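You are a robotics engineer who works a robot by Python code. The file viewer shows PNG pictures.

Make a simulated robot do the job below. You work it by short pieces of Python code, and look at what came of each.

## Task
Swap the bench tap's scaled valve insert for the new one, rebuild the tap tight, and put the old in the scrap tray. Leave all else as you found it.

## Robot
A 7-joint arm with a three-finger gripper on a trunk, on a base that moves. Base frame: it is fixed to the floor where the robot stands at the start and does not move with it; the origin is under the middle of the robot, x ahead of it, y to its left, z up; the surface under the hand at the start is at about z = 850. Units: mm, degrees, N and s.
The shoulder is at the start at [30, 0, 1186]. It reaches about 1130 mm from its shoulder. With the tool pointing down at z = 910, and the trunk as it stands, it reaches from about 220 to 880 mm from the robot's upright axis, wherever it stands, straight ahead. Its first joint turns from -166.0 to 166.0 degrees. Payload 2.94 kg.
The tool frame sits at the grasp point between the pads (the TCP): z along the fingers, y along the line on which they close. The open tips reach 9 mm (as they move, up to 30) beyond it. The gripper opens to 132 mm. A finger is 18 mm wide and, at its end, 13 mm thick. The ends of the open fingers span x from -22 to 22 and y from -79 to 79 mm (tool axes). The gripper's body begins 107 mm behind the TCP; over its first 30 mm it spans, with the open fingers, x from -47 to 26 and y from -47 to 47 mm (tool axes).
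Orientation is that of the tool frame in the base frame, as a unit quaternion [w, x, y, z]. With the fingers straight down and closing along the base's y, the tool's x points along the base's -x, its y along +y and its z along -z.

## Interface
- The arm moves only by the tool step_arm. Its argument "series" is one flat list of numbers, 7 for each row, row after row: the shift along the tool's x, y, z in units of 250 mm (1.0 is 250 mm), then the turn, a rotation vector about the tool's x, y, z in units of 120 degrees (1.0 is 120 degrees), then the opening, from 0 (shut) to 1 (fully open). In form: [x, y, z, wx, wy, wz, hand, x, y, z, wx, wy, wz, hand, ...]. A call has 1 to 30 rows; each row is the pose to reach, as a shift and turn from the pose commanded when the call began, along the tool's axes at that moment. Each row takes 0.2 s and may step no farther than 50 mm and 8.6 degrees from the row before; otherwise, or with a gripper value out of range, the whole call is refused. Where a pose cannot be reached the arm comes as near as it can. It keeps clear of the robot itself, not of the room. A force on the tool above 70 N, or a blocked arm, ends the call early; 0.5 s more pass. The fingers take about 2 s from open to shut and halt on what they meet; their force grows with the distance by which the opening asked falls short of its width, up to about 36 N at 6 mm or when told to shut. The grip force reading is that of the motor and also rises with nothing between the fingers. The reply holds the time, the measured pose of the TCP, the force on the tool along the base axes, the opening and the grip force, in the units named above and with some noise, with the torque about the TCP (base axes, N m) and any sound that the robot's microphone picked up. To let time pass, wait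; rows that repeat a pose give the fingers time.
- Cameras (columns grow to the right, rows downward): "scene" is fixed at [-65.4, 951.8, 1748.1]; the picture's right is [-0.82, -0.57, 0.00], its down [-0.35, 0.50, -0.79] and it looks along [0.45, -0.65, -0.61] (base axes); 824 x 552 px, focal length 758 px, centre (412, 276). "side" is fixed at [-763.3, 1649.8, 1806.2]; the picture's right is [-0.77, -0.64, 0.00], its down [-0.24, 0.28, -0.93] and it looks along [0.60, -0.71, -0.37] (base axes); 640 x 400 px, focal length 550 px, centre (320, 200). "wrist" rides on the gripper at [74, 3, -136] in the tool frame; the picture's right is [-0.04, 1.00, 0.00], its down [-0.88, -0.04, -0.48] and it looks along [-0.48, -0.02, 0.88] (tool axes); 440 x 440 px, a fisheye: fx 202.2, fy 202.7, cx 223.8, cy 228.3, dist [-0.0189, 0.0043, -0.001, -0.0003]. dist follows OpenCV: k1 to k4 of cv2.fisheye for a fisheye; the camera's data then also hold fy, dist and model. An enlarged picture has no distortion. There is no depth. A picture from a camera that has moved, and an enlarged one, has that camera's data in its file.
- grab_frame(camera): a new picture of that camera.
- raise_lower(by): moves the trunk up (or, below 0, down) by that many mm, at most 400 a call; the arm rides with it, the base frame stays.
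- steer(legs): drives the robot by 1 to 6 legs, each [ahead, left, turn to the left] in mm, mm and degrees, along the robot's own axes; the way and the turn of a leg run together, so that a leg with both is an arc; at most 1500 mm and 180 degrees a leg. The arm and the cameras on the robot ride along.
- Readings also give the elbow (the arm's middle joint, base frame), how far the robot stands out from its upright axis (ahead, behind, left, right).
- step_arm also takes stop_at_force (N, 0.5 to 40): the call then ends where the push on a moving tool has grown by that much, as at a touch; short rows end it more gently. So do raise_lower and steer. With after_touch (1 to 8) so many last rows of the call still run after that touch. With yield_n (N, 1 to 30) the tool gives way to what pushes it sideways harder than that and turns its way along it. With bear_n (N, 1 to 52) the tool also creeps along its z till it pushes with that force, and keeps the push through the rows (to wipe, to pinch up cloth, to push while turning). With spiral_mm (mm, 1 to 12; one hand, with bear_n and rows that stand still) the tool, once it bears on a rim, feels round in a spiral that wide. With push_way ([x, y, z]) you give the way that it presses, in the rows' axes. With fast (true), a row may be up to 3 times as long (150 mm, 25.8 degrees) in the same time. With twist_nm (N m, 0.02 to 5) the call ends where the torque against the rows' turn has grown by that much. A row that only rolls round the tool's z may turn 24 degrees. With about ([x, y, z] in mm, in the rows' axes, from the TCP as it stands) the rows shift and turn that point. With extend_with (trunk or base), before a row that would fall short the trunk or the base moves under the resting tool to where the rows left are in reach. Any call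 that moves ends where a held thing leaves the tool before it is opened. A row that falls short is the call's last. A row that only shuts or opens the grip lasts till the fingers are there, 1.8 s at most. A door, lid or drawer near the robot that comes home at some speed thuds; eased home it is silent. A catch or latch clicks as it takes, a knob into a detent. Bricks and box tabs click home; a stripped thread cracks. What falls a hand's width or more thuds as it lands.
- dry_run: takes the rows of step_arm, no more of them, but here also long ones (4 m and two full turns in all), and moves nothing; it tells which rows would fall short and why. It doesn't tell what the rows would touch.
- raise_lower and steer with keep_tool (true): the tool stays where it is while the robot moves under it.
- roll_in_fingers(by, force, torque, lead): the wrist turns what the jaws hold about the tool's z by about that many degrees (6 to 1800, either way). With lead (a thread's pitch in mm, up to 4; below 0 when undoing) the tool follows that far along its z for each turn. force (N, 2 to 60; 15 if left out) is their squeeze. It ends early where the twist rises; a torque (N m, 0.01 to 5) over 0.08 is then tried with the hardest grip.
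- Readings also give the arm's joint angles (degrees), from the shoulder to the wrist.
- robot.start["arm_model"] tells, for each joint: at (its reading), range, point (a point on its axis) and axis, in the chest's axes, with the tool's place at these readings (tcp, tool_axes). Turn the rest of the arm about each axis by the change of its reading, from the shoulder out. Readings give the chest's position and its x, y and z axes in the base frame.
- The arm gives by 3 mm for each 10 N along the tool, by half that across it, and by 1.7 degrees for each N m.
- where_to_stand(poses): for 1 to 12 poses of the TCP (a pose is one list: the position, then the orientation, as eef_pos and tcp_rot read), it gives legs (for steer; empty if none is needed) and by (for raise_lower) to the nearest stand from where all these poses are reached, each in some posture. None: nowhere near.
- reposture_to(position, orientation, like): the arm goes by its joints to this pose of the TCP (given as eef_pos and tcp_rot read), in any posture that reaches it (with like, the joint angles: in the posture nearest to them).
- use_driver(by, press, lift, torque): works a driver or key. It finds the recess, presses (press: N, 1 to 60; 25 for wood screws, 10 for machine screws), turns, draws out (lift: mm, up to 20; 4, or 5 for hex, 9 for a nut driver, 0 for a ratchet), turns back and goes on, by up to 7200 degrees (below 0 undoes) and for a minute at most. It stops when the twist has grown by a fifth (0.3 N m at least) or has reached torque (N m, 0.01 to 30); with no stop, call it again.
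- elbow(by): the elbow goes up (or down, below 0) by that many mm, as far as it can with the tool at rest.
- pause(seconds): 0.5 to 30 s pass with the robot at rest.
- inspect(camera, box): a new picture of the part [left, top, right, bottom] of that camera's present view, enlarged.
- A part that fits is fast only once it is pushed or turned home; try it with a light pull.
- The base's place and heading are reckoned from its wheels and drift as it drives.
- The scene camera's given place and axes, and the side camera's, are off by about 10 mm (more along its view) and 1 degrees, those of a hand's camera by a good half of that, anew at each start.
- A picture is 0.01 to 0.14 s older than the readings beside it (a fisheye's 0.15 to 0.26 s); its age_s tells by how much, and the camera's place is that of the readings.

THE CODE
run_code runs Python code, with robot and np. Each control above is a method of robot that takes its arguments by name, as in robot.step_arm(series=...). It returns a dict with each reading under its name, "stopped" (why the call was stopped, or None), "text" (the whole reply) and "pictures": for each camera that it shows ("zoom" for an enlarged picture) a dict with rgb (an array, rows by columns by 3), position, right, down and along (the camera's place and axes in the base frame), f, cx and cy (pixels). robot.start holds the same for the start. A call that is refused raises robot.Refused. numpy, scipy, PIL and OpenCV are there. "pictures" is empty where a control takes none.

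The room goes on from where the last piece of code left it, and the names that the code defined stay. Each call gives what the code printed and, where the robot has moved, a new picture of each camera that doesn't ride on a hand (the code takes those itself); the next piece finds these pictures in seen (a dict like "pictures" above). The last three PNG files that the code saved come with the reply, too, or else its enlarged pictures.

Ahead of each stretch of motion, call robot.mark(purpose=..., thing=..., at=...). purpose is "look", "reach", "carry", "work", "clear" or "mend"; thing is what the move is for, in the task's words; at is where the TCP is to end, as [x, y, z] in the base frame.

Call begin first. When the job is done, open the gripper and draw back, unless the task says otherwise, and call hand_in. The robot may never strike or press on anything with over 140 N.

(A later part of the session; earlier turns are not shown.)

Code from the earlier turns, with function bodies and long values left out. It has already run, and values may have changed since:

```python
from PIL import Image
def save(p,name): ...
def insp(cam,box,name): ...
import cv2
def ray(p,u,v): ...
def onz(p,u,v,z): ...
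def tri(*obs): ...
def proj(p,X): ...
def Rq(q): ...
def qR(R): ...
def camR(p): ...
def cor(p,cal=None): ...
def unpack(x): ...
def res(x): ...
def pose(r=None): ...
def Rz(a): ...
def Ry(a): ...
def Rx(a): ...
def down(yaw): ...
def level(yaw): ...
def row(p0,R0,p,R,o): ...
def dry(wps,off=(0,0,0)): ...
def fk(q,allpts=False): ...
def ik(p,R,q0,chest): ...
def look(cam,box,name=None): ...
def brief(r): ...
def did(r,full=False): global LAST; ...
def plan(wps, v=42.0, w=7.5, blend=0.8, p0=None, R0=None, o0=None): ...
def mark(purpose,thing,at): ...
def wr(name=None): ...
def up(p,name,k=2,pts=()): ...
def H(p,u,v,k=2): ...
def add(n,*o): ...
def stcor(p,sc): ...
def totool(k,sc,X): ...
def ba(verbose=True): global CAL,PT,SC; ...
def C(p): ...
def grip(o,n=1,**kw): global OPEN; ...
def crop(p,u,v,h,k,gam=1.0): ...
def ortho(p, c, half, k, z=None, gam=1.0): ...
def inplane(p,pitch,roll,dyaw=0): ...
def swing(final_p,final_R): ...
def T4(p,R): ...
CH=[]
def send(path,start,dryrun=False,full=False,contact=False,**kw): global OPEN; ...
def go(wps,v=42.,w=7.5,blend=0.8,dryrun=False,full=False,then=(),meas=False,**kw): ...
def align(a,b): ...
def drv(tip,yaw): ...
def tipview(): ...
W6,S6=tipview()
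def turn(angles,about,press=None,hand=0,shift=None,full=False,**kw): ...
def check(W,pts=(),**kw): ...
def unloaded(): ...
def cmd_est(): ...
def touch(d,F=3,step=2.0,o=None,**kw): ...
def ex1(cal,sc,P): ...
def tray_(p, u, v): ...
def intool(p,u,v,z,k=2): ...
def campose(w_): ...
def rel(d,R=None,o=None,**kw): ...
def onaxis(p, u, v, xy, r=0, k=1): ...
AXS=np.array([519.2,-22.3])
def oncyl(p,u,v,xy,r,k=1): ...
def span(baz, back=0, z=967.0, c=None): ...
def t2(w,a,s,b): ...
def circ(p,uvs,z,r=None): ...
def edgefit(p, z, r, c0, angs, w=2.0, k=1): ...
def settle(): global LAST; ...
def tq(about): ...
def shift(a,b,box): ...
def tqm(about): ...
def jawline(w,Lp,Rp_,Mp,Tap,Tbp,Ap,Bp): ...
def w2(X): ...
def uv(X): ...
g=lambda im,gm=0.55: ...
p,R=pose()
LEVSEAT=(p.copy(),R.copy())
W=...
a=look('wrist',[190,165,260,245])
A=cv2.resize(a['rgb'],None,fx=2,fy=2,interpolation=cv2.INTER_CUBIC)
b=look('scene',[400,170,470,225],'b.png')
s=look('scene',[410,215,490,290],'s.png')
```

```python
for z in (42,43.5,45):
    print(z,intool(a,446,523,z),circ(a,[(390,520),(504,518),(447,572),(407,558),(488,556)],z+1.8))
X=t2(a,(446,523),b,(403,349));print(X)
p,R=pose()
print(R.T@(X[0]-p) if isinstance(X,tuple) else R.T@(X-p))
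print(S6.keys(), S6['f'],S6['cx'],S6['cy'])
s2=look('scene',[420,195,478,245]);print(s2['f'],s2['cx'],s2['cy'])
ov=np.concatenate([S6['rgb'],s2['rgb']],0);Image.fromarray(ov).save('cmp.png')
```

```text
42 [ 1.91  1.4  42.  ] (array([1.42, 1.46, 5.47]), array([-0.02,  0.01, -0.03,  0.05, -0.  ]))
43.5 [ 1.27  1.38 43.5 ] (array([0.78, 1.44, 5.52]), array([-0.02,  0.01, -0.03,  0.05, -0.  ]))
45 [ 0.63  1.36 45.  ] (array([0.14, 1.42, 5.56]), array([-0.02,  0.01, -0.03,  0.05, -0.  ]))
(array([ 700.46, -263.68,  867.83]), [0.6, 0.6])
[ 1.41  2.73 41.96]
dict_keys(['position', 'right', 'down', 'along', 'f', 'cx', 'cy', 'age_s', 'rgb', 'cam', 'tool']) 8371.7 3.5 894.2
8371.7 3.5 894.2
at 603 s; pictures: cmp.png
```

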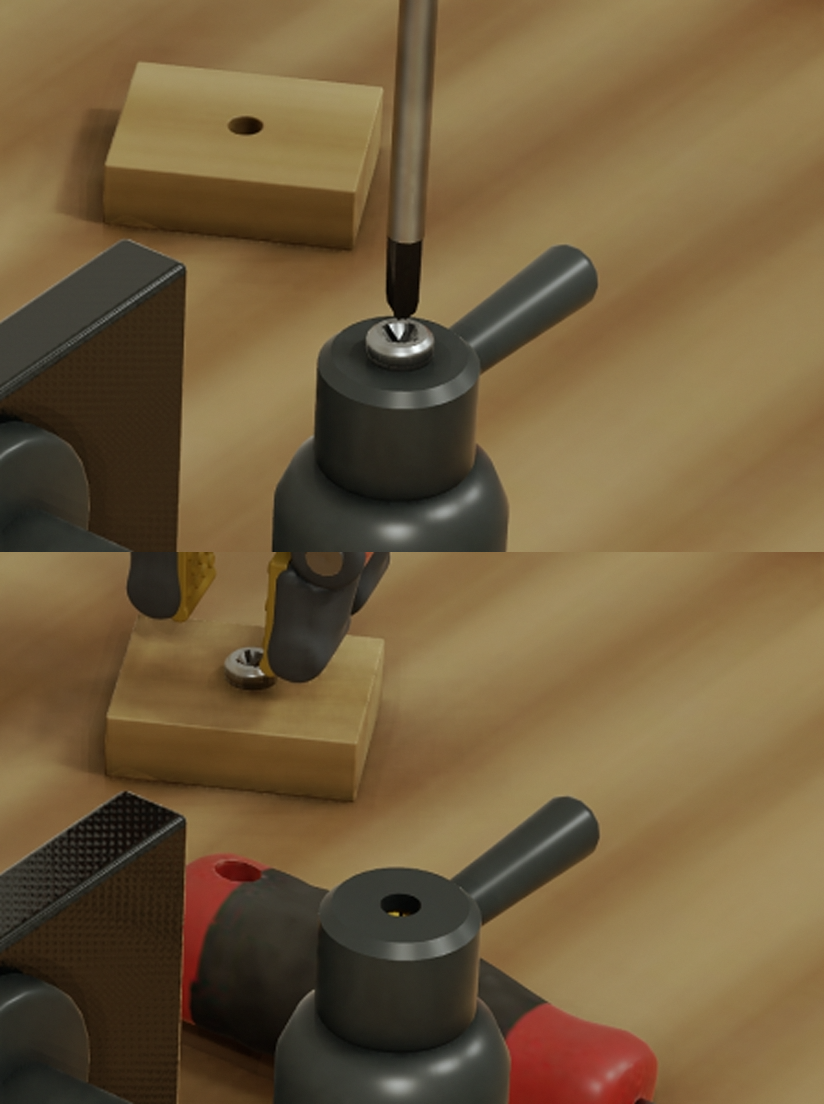

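```python
p,R=pose()
q=p+R@np.array([1.4,0,0])
mark('reach','screw',(q[0],q[1],893))
W=[((q[0],q[1],900),R,18,4),((q[0],q[1],890.5),R,17,1.6)]
r=go(W,meas=True,stop_at_force=2.5,blend=0.2,full=True);CH.clear()
a=look('wrist',[190,175,260,245]); 
A=cv2.resize(a['rgb'],None,fx=2,fy=2,interpolation=cv2.INTER_CUBIC)
Image.fromarray(g(A,0.8)).save('a.png')
b=look('scene',[415,190,455,222],'b.png')
```

```text
9 rows
time_s: 605.1
eef_pos: [702.8, -262.3, 893.2]
tcp_rot: [-0.001, 0.794, -0.608, -0.004]
force: [-1.1, 0.4, -0.2]
torque: [-0.01, -0.05, -0.03]
opening: 16.0
finger_force: 0.1
joint angles: [5.8, 33.1, 29.7, 74.1, 0.5, 43.0, -111.0]
elbow: [389.3, -234.4, 1441.7]
joints allow a turn about the tool's z of: [280.0, -60.0]
trunk travel left (down, up): [-251.0, 289.0]
robot x, y, heading: [17.8, -200.2, 0.4]
stands out: [742.0, 277.0, 270.0, 270.0]
chest position: [25.3, -200.7, 1186.8]
chest axes: [[1.0, 0.0049, -0.0059], [-0.0049, 1.0, -0.0003], [0.0059, 0.0003, 1.0]]
stopped in row 8: the force on the tool changed by as much as was asked; the commanded pose now lies on the row's line, as far along as the tool got
at 605 s; pictures: scene, side, a.png, b.png
```

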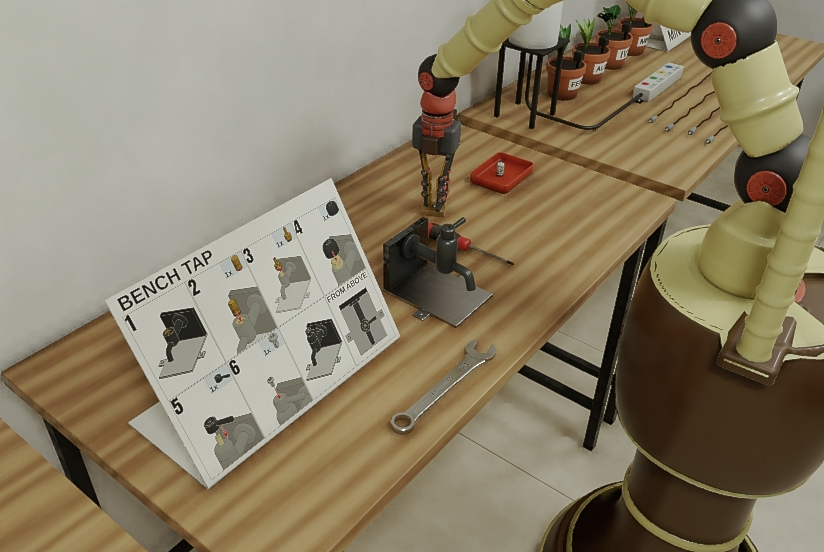

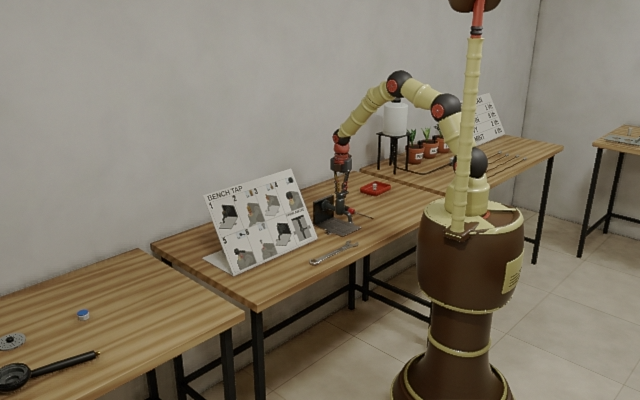

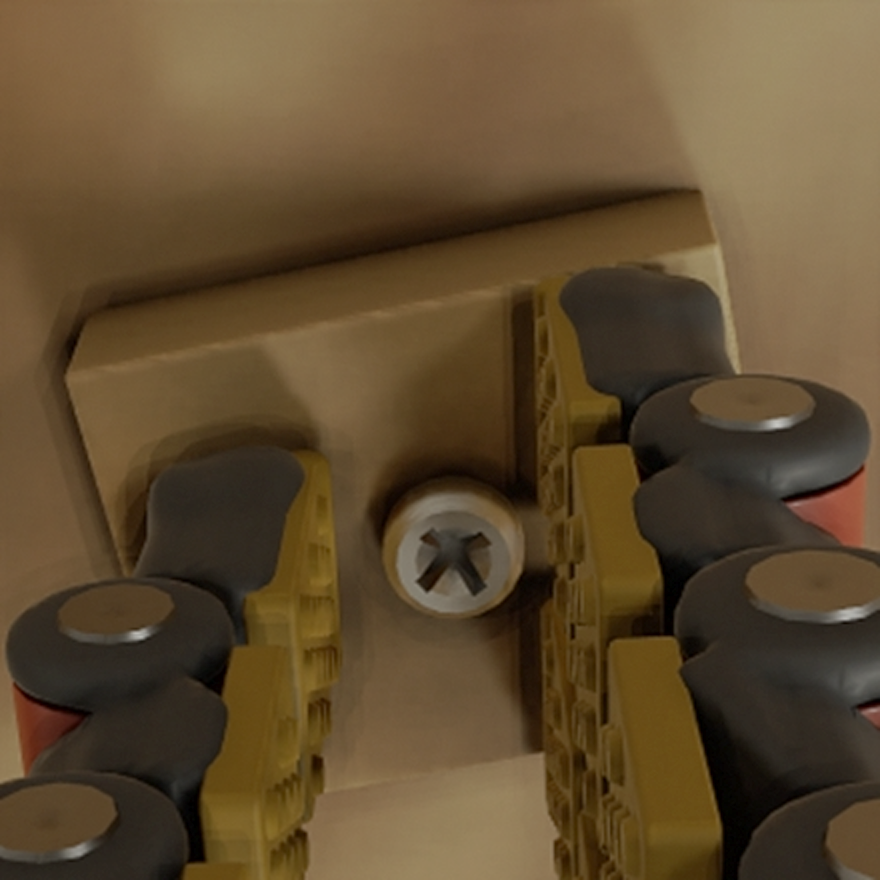

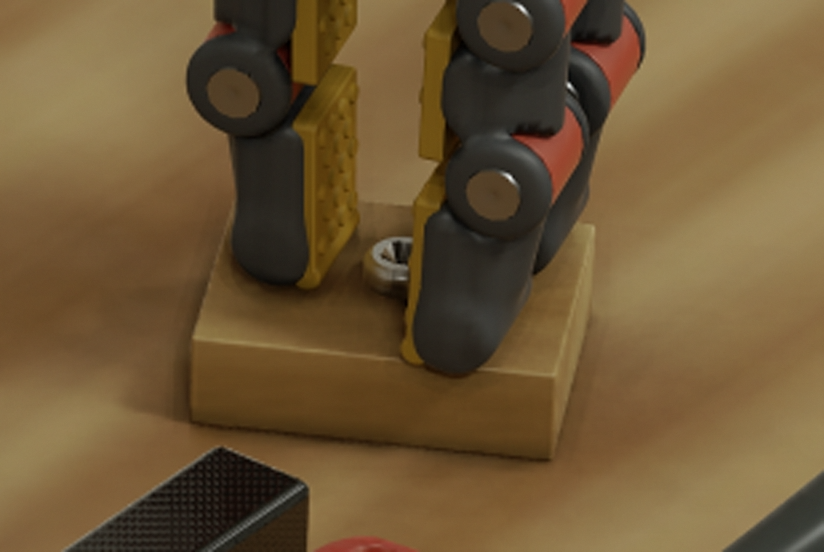

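```python
print(intool(a,455,559,25.5))
r=grip(0)
print(r['opening'],r['finger_force'],r['force'])
a=look('wrist',[190,175,260,245]); 
A=cv2.resize(a['rgb'],None,fx=2,fy=2,interpolation=cv2.INTER_CUBIC)
Image.fromarray(g(A,0.8)).save('a.png')
```

```text
[ 1.35  1.99 25.5 ]
t 606.5 pos [701.9, -261.0, 892.7] q [-0.001, 0.794, -0.608, -0.004] F [0.5, 0.1, 0.3] T [0.03, -0.02, 0.01] open 7.3 grip 35.7 stop None
   joints [5.7, 33.1, 29.7, 74.2, 0.4, 43.0, -110.9]
7.3 35.7 [0.5, 0.1, 0.3]
at 607 s; pictures: scene, side, a.png
```

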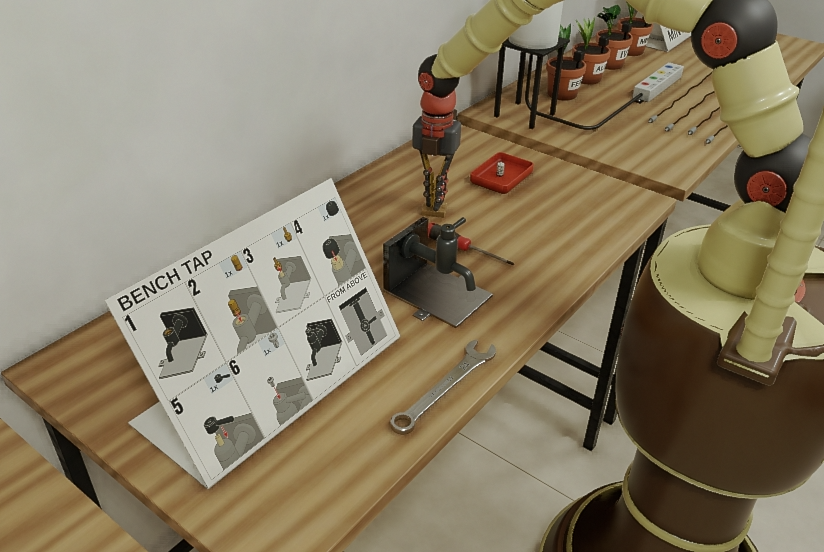

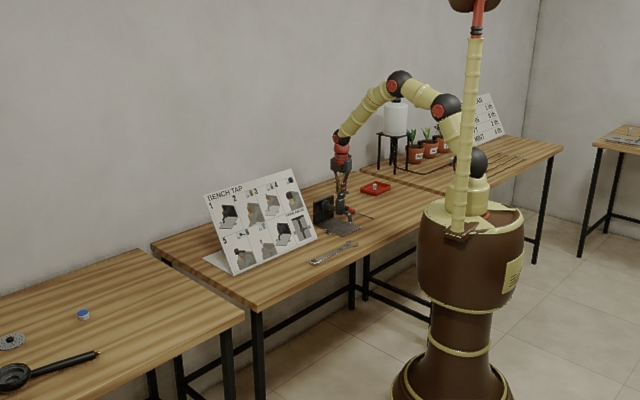

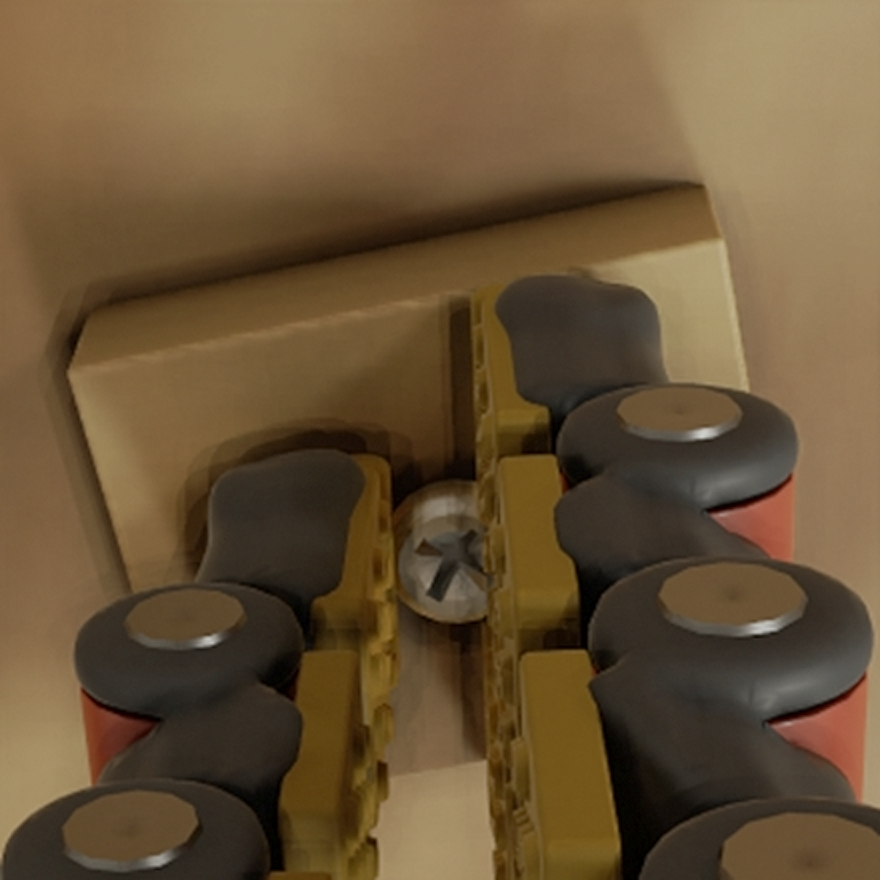

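```python
def onplane(pic,u,v,az):
    o,d=ray(cor(pic),u,v);n=np.array([-np.sin(np.radians(az)),np.cos(np.radians(az)),0]);t=((np.r_[AXS,0]-o)@n)/(d@n);X=o+t*d
    return X,np.hypot(*(X[:2]-AXS))
print('arm tip',onplane(S6,573,270,-93.5),'arm root',onplane(S6,465,352,-93.5),'hub top',onaxis(s2,400,352,AXS))
p,R=pose()
mark('carry','screw',(521.5,-22,1052))
R1=down(86.5)
scr=np.array([0.8,1.7,0])
tgt=np.array([LEVSEAT[0][0],LEVSEAT[0][1],0])+LEVSEAT[1]@np.array([-0.2,1.0,0])-R1@scr
print(tgt)
W=[((p[0],p[1],912),R,0,8),((p[0]-3,p[1]+4,950),R,0),((660,-205,1030),down(100),0),((560,-75,1085),down(89),0),((tgt[0],tgt[1],1075),R1,0),((tgt[0],tgt[1],1052),R1,0,10)]
r=go(W,meas=True)
r=settle()
a=look('wrist',[190,175,260,245]); 
A=cv2.resize(a['rgb'],None,fx=2,fy=2,interpolation=cv2.INTER_CUBIC)
Image.fromarray(g(A,0.7)).save('a.png')
s=look('scene',[430,205,465,245]);Image.fromarray(g(s['rgb'],0.7)).save('s.png')
```

```text
arm tip (array([516.22, -71.  , 997.87]), np.float64(48.79152262867186)) arm root (array([518.08, -40.69, 996.95]), np.float64(18.422664428734247)) hub top (array([ 519.33,  -22.22, 1006.11]), 0.14887978748727052)
[522.17 -20.72  -0.01]
17 rows
t 610.3 pos [521.6, -21.0, 1050.7] q [0.0, -0.684, 0.729, -0.001] F [0.1, -1.1, -0.1] T [-0.01, -0.01, -0.03] open 7.3 grip 35.8 stop None
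   joints [-20.7, 3.1, 31.1, 98.7, -0.3, 46.9, -65.2]
   err [-0.57 -0.28 -1.3 ] [-0.08 -0.08 -0.15]
t 610.8 pos [521.7, -20.9, 1050.8] q [0.0, -0.684, 0.729, -0.001] F [0.2, -0.1, -0.2] T [0.0, 0.0, -0.03] open 7.3 grip 35.9 stop None
   joints [-20.7, 3.1, 31.1, 98.7, -0.3, 46.9, -65.2]
at 611 s; pictures: scene, side, a.png, s.png
```

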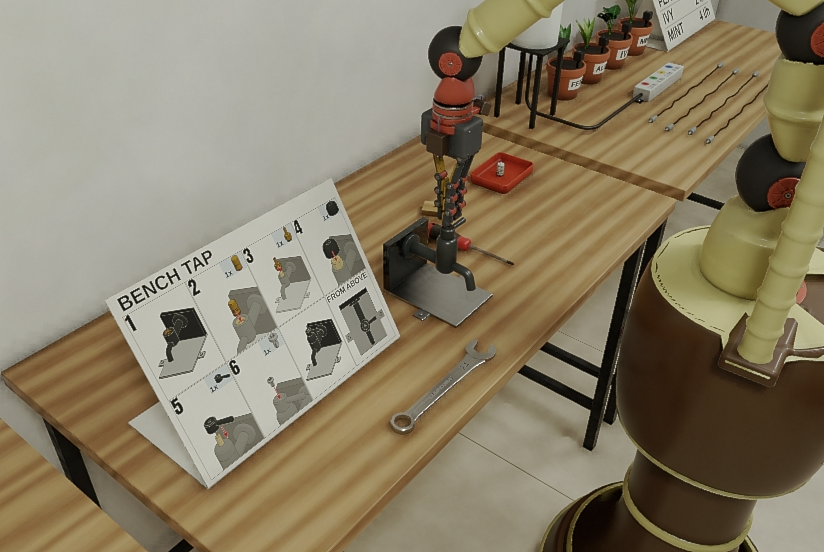

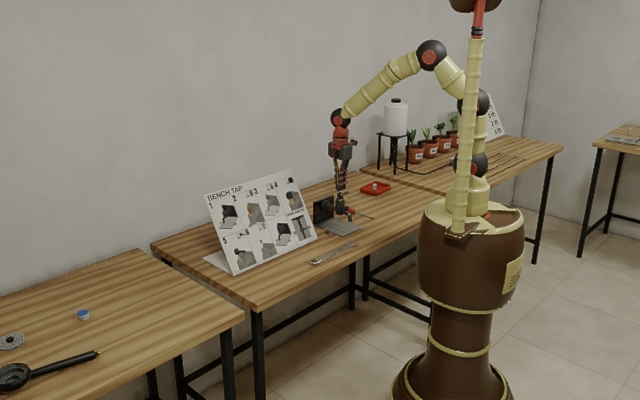

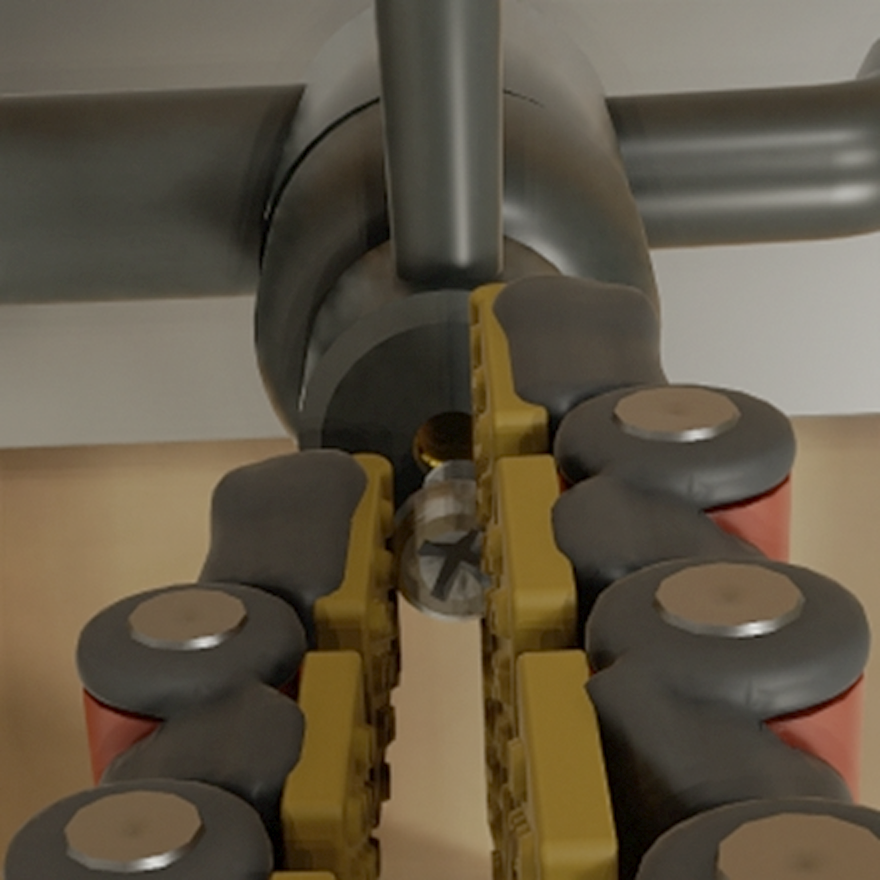

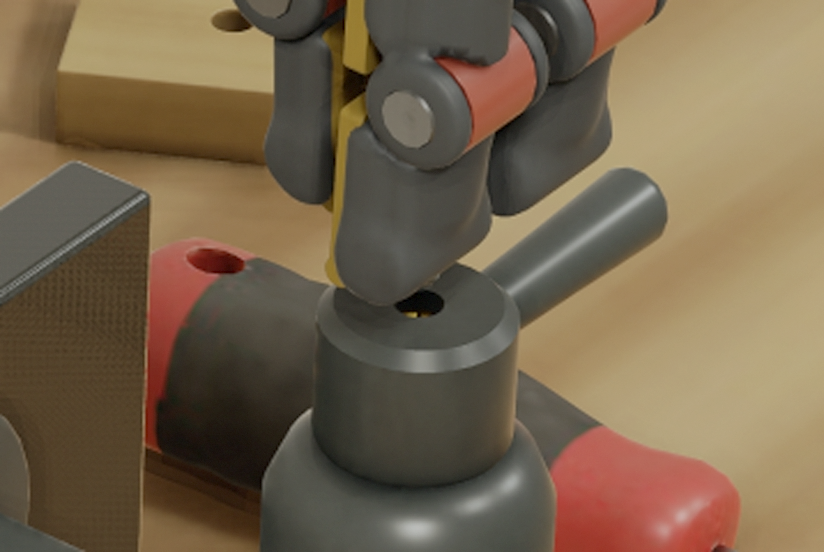

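```python
zh=45.6
print('top face',circ(a,[(321,440),(329,400),(350,365),(385,337),(430,322),(465,322)],zh,10.9))
print('hole',circ(a,[(414,442),(421,422),(447,411),(468,416),(420,462)],zh,3.3))
print('head',intool(a,457,560,25.5),circ(a,[(396,555),(410,595),(455,617),(480,612)],27.3,5.5))
print('shank end',circ(a,[(425,482),(433,467),(455,460),(472,463)],40,2.5))
c=look('wrist',[214,202,236,228]);C=cv2.resize(c['rgb'],None,fx=2,fy=2,interpolation=cv2.INTER_CUBIC);Image.fromarray(g(C,0.55)).save('c.png')
d_=look('side',[330,185,355,210],'d.png')
```

```text
top face (array([2.55, 1.72]), array([-0.01, -0.02,  0.01,  0.03,  0.02, -0.05]))
hole (array([2.26, 1.89]), array([-0.02,  0.18, -0.02, -0.22, -0.23]))
head [ 1.26  2.14 25.5 ] (array([1.  , 2.73]), array([-0.16,  0.12,  0.13, -0.21]))
shank end (array([1.03, 2.03]), array([ 0.  ,  0.04, -0.08,  0.06]))
at 611 s; pictures: c.png, d.png
```

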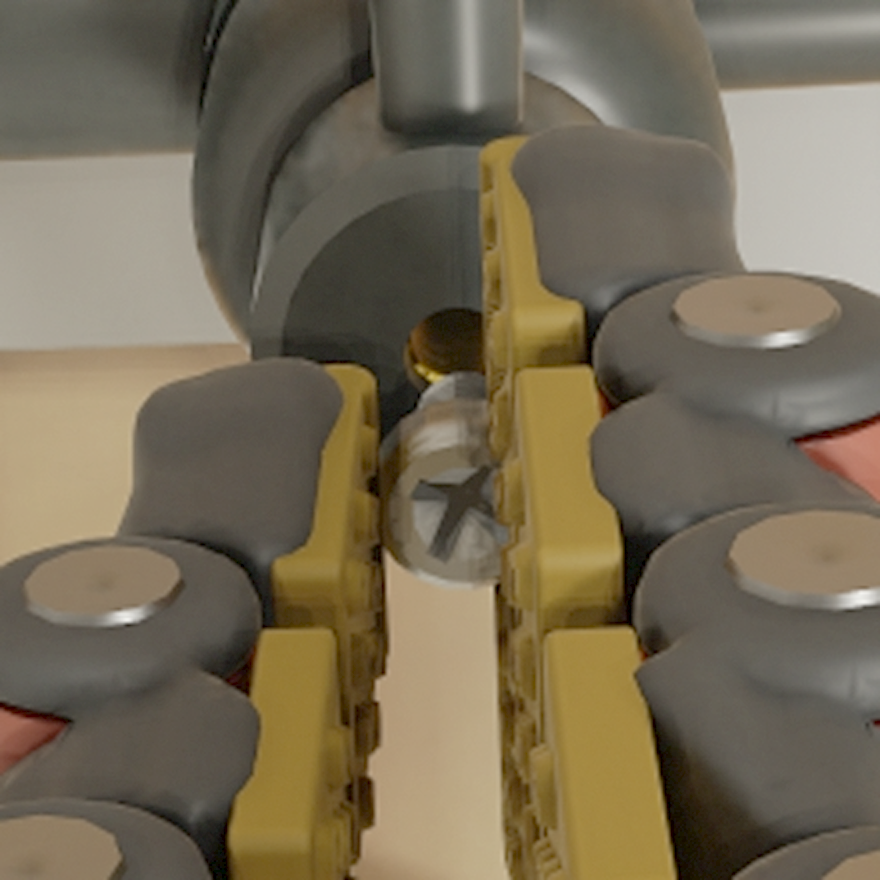

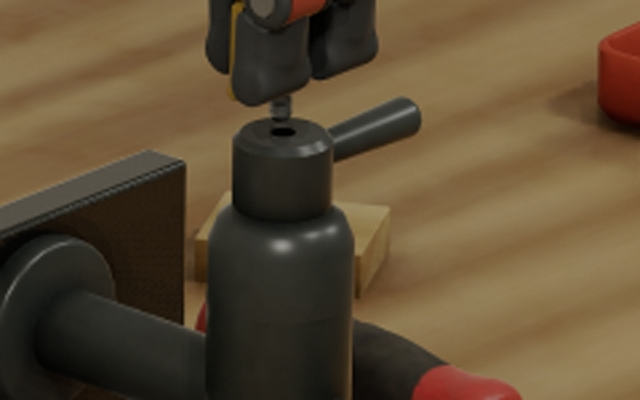

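```python
p,R=pose()
q=p+R@np.array([1.25,-0.25,0])
mark('carry','screw',(q[0],q[1],1039))
W=[((q[0],q[1],1048),R,0,1.6),((q[0],q[1],1036),R,0,1.5)]
r=go(W,meas=True,stop_at_force=3,blend=0.1,full=True);CH.clear()
c=look('wrist',[214,202,236,228]);C=cv2.resize(c['rgb'],None,fx=2,fy=2,interpolation=cv2.INTER_CUBIC);Image.fromarray(g(C,0.55)).save('c.png')
d_=look('side',[330,185,355,210],'d.png')
```

```text
10 rows
time_s: 613.0
eef_pos: [521.8, -21.3, 1040.4]
tcp_rot: [0.0, -0.684, 0.729, -0.001]
force: [1.1, -0.4, 0.4]
torque: [0.03, -0.05, 0.02]
opening: 7.3
finger_force: 36.3
joint angles: [-20.6, 3.5, 31.7, 98.9, -0.3, 45.6, -65.4]
elbow: [215.2, -137.3, 1567.6]
joints allow a turn about the tool's z of: [230.0, -100.0]
trunk travel left (down, up): [-251.0, 289.0]
robot x, y, heading: [17.8, -200.2, 0.4]
stands out: [568.0, 277.0, 272.0, 270.0]
chest position: [22.7, -199.9, 1186.5]
chest axes: [[1.0, 0.0049, -0.0042], [-0.005, 1.0, -0.0021], [0.0041, 0.0021, 1.0]]
stopped in row 9: the force on the tool changed by as much as was asked; the commanded pose now lies on the row's line, as far along as the tool got
at 613 s; pictures: scene, side, c.png, d.png
```

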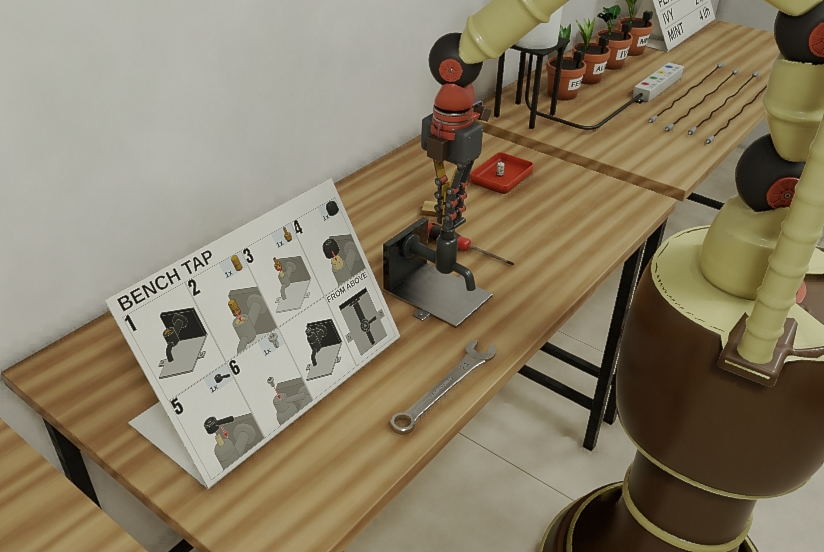

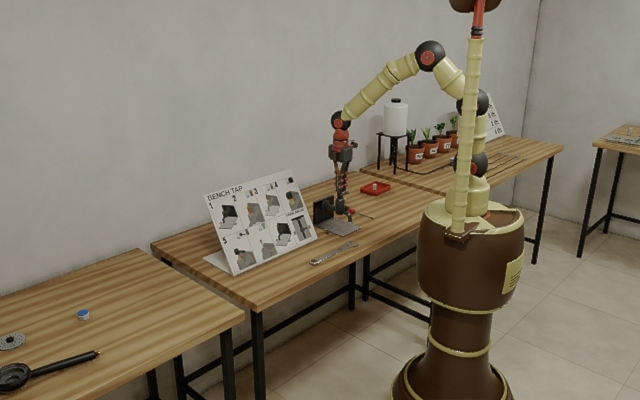

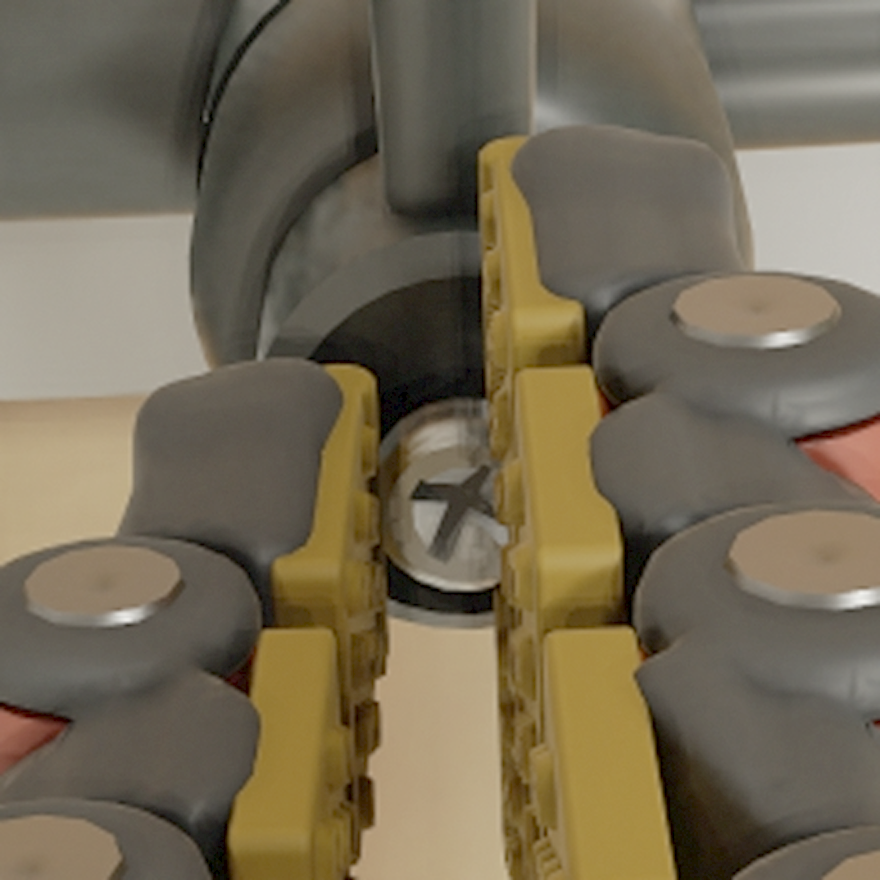

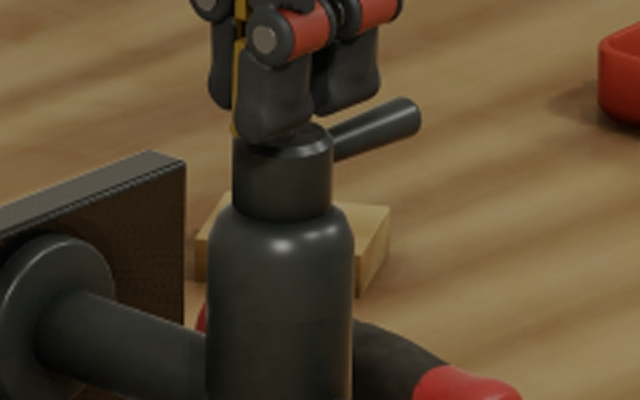

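```python
p,R=pose();z0=p[2]
mark('work','screw',(p[0],p[1],1039.5))
SC=np.array([1.2,1.6,40.])
try:
    r=turn([-15*i for i in range(1,15)],SC,4,twist_nm=0.25,full=True)
except robot.Refused as e:
    print('refused',e)
c=look('wrist',[214,202,236,228]);C=cv2.resize(c['rgb'],None,fx=2,fy=2,interpolation=cv2.INTER_CUBIC);Image.fromarray(g(C,0.55)).save('c.png')
s=look('scene',[430,205,465,245]);Image.fromarray(g(s['rgb'],0.7)).save('s.png')
```

```text
time_s: 616.3
eef_pos: [519.4, -21.3, 1039.1]
tcp_rot: [0.0, 0.882, 0.471, 0.002]
force: [-1.3, 4.2, 3.5]
torque: [0.06, 0.1, 0.04]
opening: 7.3
finger_force: 35.5
joint angles: [-20.4, 3.1, 32.0, 99.3, 0.2, 45.1, 144.4]
elbow: [208.6, -141.2, 1571.3]
joints allow a turn about the tool's z of: [20.0, -310.0]
trunk travel left (down, up): [-251.0, 289.0]
robot x, y, heading: [17.8, -200.2, 0.4]
stands out: [568.0, 277.0, 273.0, 270.0]
chest position: [21.8, -198.0, 1185.9]
chest axes: [[1.0, 0.0049, -0.0032], [-0.0049, 1.0, -0.0026], [0.0032, 0.0027, 1.0]]
   point [521.54 -21.12 999.11] torque about it [-0.11  0.06  0.03] yaw z/x 28.1 56.2
at 616 s; pictures: scene, side, c.png, s.png
```

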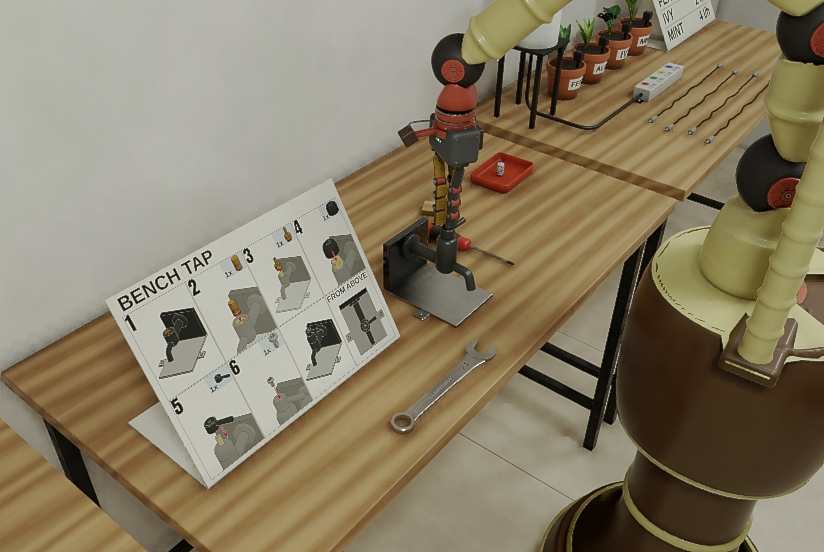

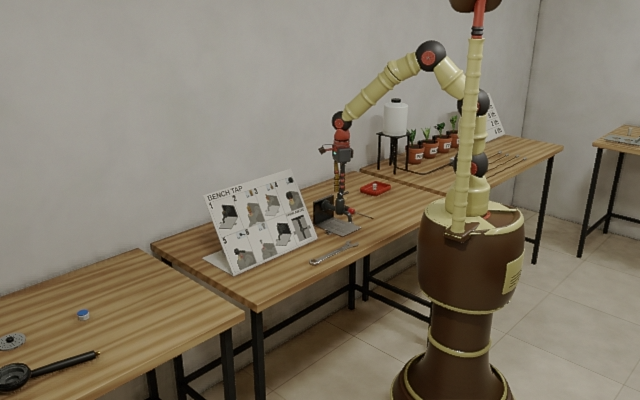

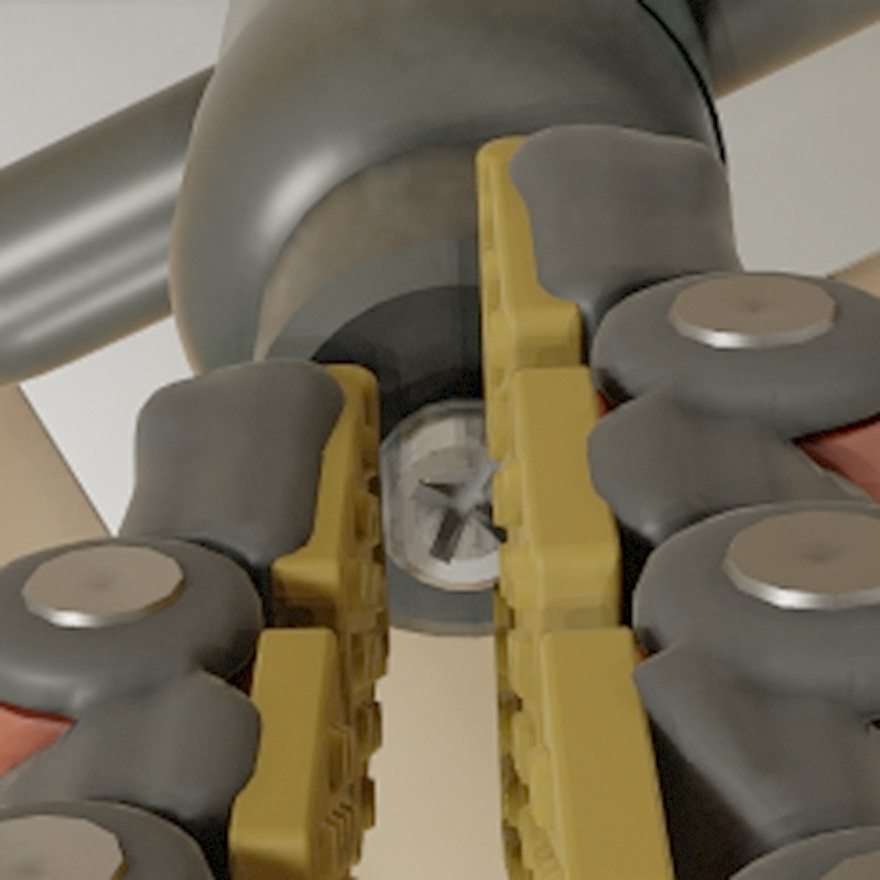

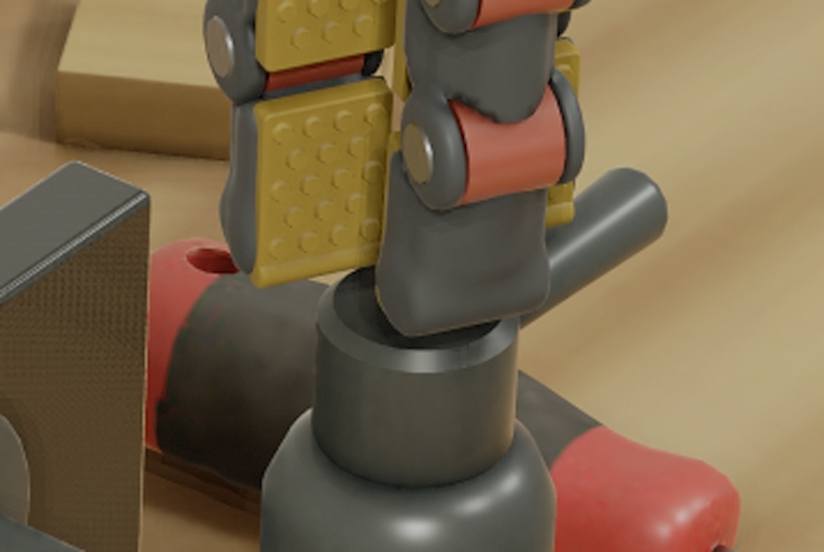

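```python
p,R=pose()
ax_rel=R@np.array([1.2,1.6,0])+np.array([-0.2,0.63,0])
dv=ax_rel-1.0*down(41.5)[:,1]; dv[2]=1.6
print(dv)
mark('work','screw',p+dv)
sh=R.T@dv/250
rows=[[0,0,0,0,0,0,16/132]]
did(robot.step_arm(series=[float(x) for x in rows[0]]));OPEN=16
rows=[]
n=10
for i in range(1,n+1):
    rows.append(list(sh*min(1,i/1))+[0,0,-(0 if i==1 else 210*(i-1)/(n-1))/120,16/132])
r=did(robot.step_arm(series=[float(x) for rw in rows for x in rw]),True);CH.clear()
c=look('wrist',[214,202,236,228]);C=cv2.resize(c['rgb'],None,fx=2,fy=2,interpolation=cv2.INTER_CUBIC);Image.fromarray(g(C,0.55)).save('c.png')
s=look('scene',[430,205,465,245]);Image.fromarray(g(s['rgb'],0.7)).save('s.png')
d_=look('side',[330,185,355,210],'d.png')
```

```text
[ 2.46 -0.01  1.6 ]
t 617.7 pos [519.7, -21.3, 1039.1] q [0.0, 0.883, 0.47, 0.002] F [0.1, 0.1, -0.2] T [-0.01, 0.01, 0.03] open 16.0 grip 0.0 stop None
   joints [-20.5, 3.1, 32.0, 99.3, 0.0, 45.1, 144.7]
time_s: 620.2
eef_pos: [521.0, -22.5, 1039.4]
tcp_rot: [0.0, -0.685, 0.729, -0.001]
force: [-0.3, 0.0, 0.4]
torque: [0.03, -0.01, 0.0]
opening: 16.0
finger_force: 0.0
joint angles: [-20.3, 3.3, 31.9, 99.1, 0.1, 45.4, -66.0]
elbow: [212.9, -141.2, 1567.6]
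joints allow a turn about the tool's z of: [230.0, -100.0]
trunk travel left (down, up): [-251.0, 289.0]
robot x, y, heading: [17.8, -200.2, 0.4]
stands out: [567.0, 277.0, 272.0, 270.0]
chest position: [23.0, -199.5, 1185.8]
chest axes: [[1.0, 0.005, -0.0035], [-0.005, 1.0, -0.002], [0.0035, 0.002, 1.0]]
at 620 s; pictures: scene, side, c.png, s.png, d.png
```

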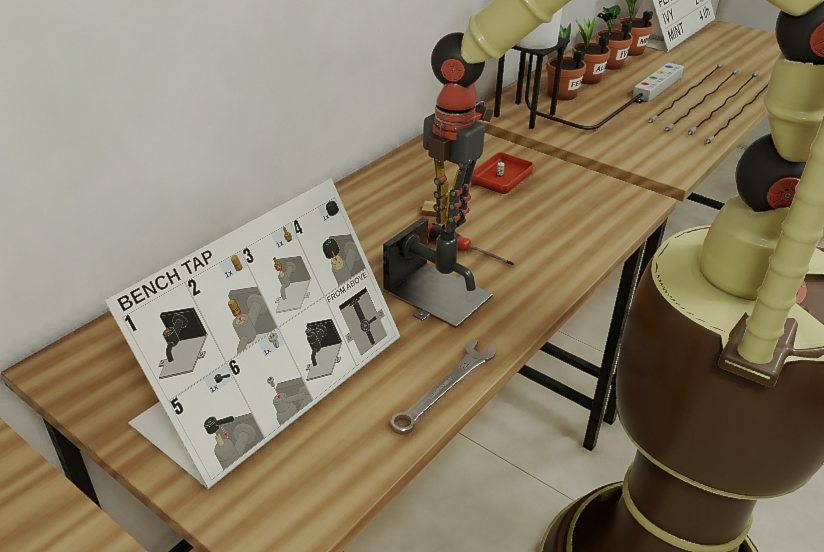

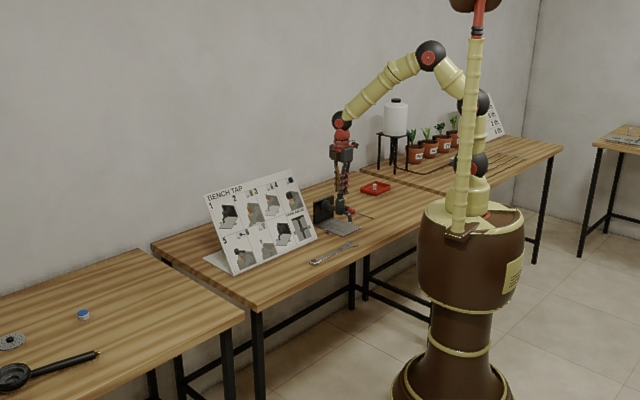

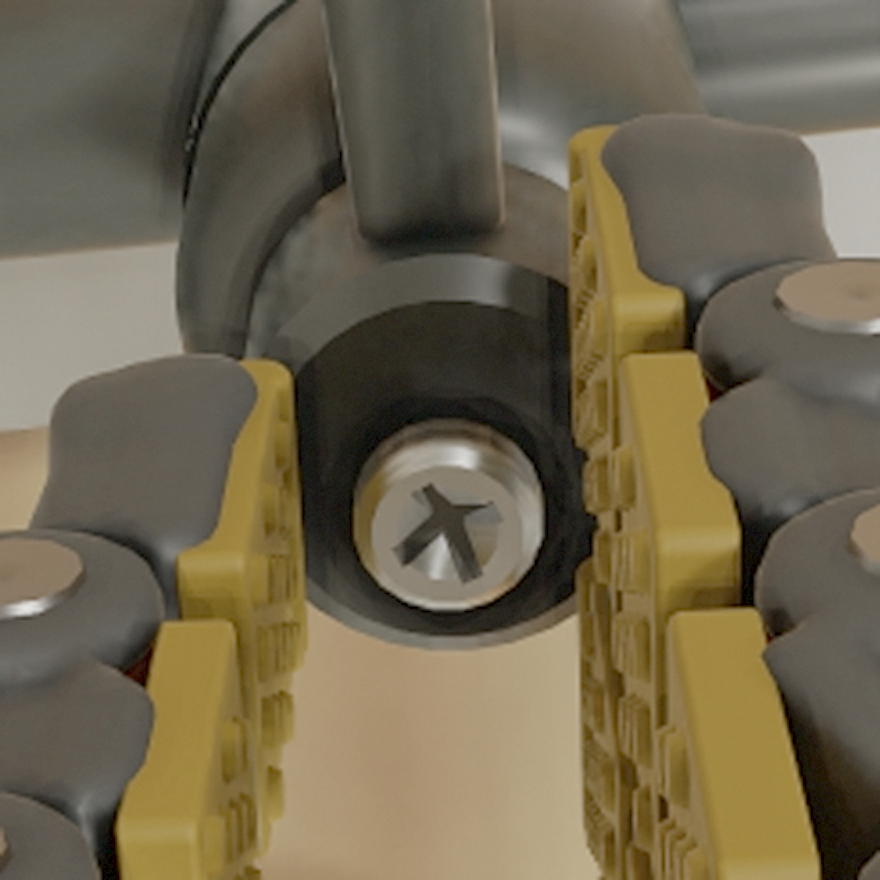

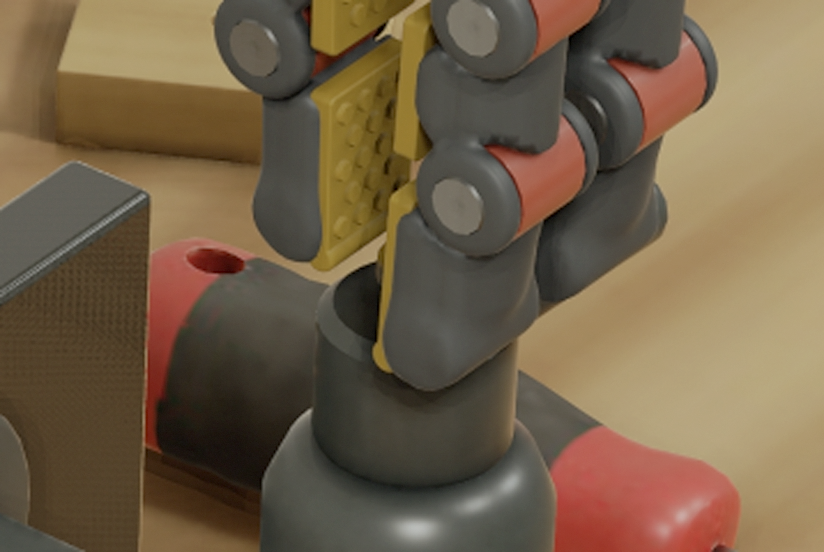

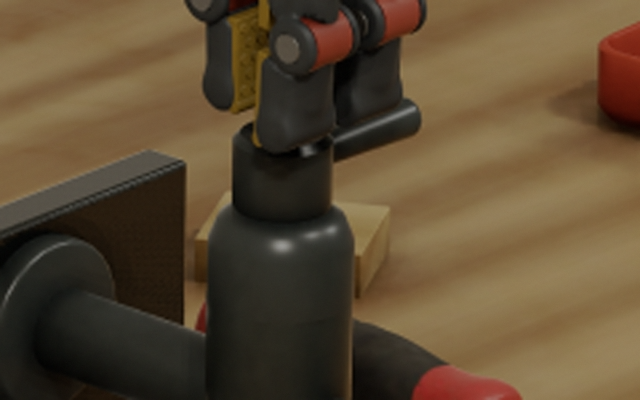

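```python
def gap(c,hub_pts,head_c,zh):
    x,res=circ(c,hub_pts,zh,10.9)
    zs=np.arange(20,34,0.05);e=[abs(intool(c,*head_c,z)[0]-x[0]) for z in zs];z=zs[int(np.argmin(e))]
    print('hub axis',x,res,'head',intool(c,*head_c,z),'head top over hub',zh-z)
gap(c,[(447,301),(450,634),(350,326),(550,331),(350,604),(560,598)],(449,531),34.2)
```

```text
hub axis [-0.43  1.18] [ 0.06  0.15  0.13 -0.04 -0.08  0.07] head [-0.42  1.22 25.9 ] head top over hub 8.299999999999919
at 620 s; pictures: none, as the robot has not moved
```

```python
p,R=pose()
mark('work','screw',(p[0],p[1],p[2]-1.8))
r=did(robot.roll_in_fingers(by=900,force=18,lead=0.7),True);CH.clear();OPEN=r['opening']
c=look('wrist',[214,202,236,228]);C=cv2.resize(c['rgb'],None,fx=2,fy=2,interpolation=cv2.INTER_CUBIC);Image.fromarray(g(C,0.55)).save('c.png')
s=look('scene',[430,205,465,245]);Image.fromarray(g(s['rgb'],0.7)).save('s.png')
```

```text
time_s: 667.6
eef_pos: [520.3, -21.0, 1036.3]
tcp_rot: [0.005, 0.731, 0.683, -0.002]
force: [-0.7, 0.3, 0.1]
mean force: [-0.69, 0.47, -0.35]
torque: [0.01, 0.02, -0.01]
opening: 13.3
finger_force: 0.1
joint angles: [-20.9, 3.3, 32.1, 99.3, -0.9, 45.0, 115.8]
elbow: [212.2, -137.9, 1569.5]
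trunk travel left (down, up): [-251.0, 289.0]
robot x, y, heading: [17.8, -200.2, 0.4]
stands out: [565.0, 277.0, 276.0, 270.0]
chest position: [23.3, -199.4, 1185.8]
chest axes: [[1.0, 0.0049, -0.0038], [-0.005, 1.0, -0.0021], [0.0038, 0.0021, 1.0]]
fingers rolled: 900.0
strokes: 6
at 668 s; pictures: scene, side, c.png, s.png
```

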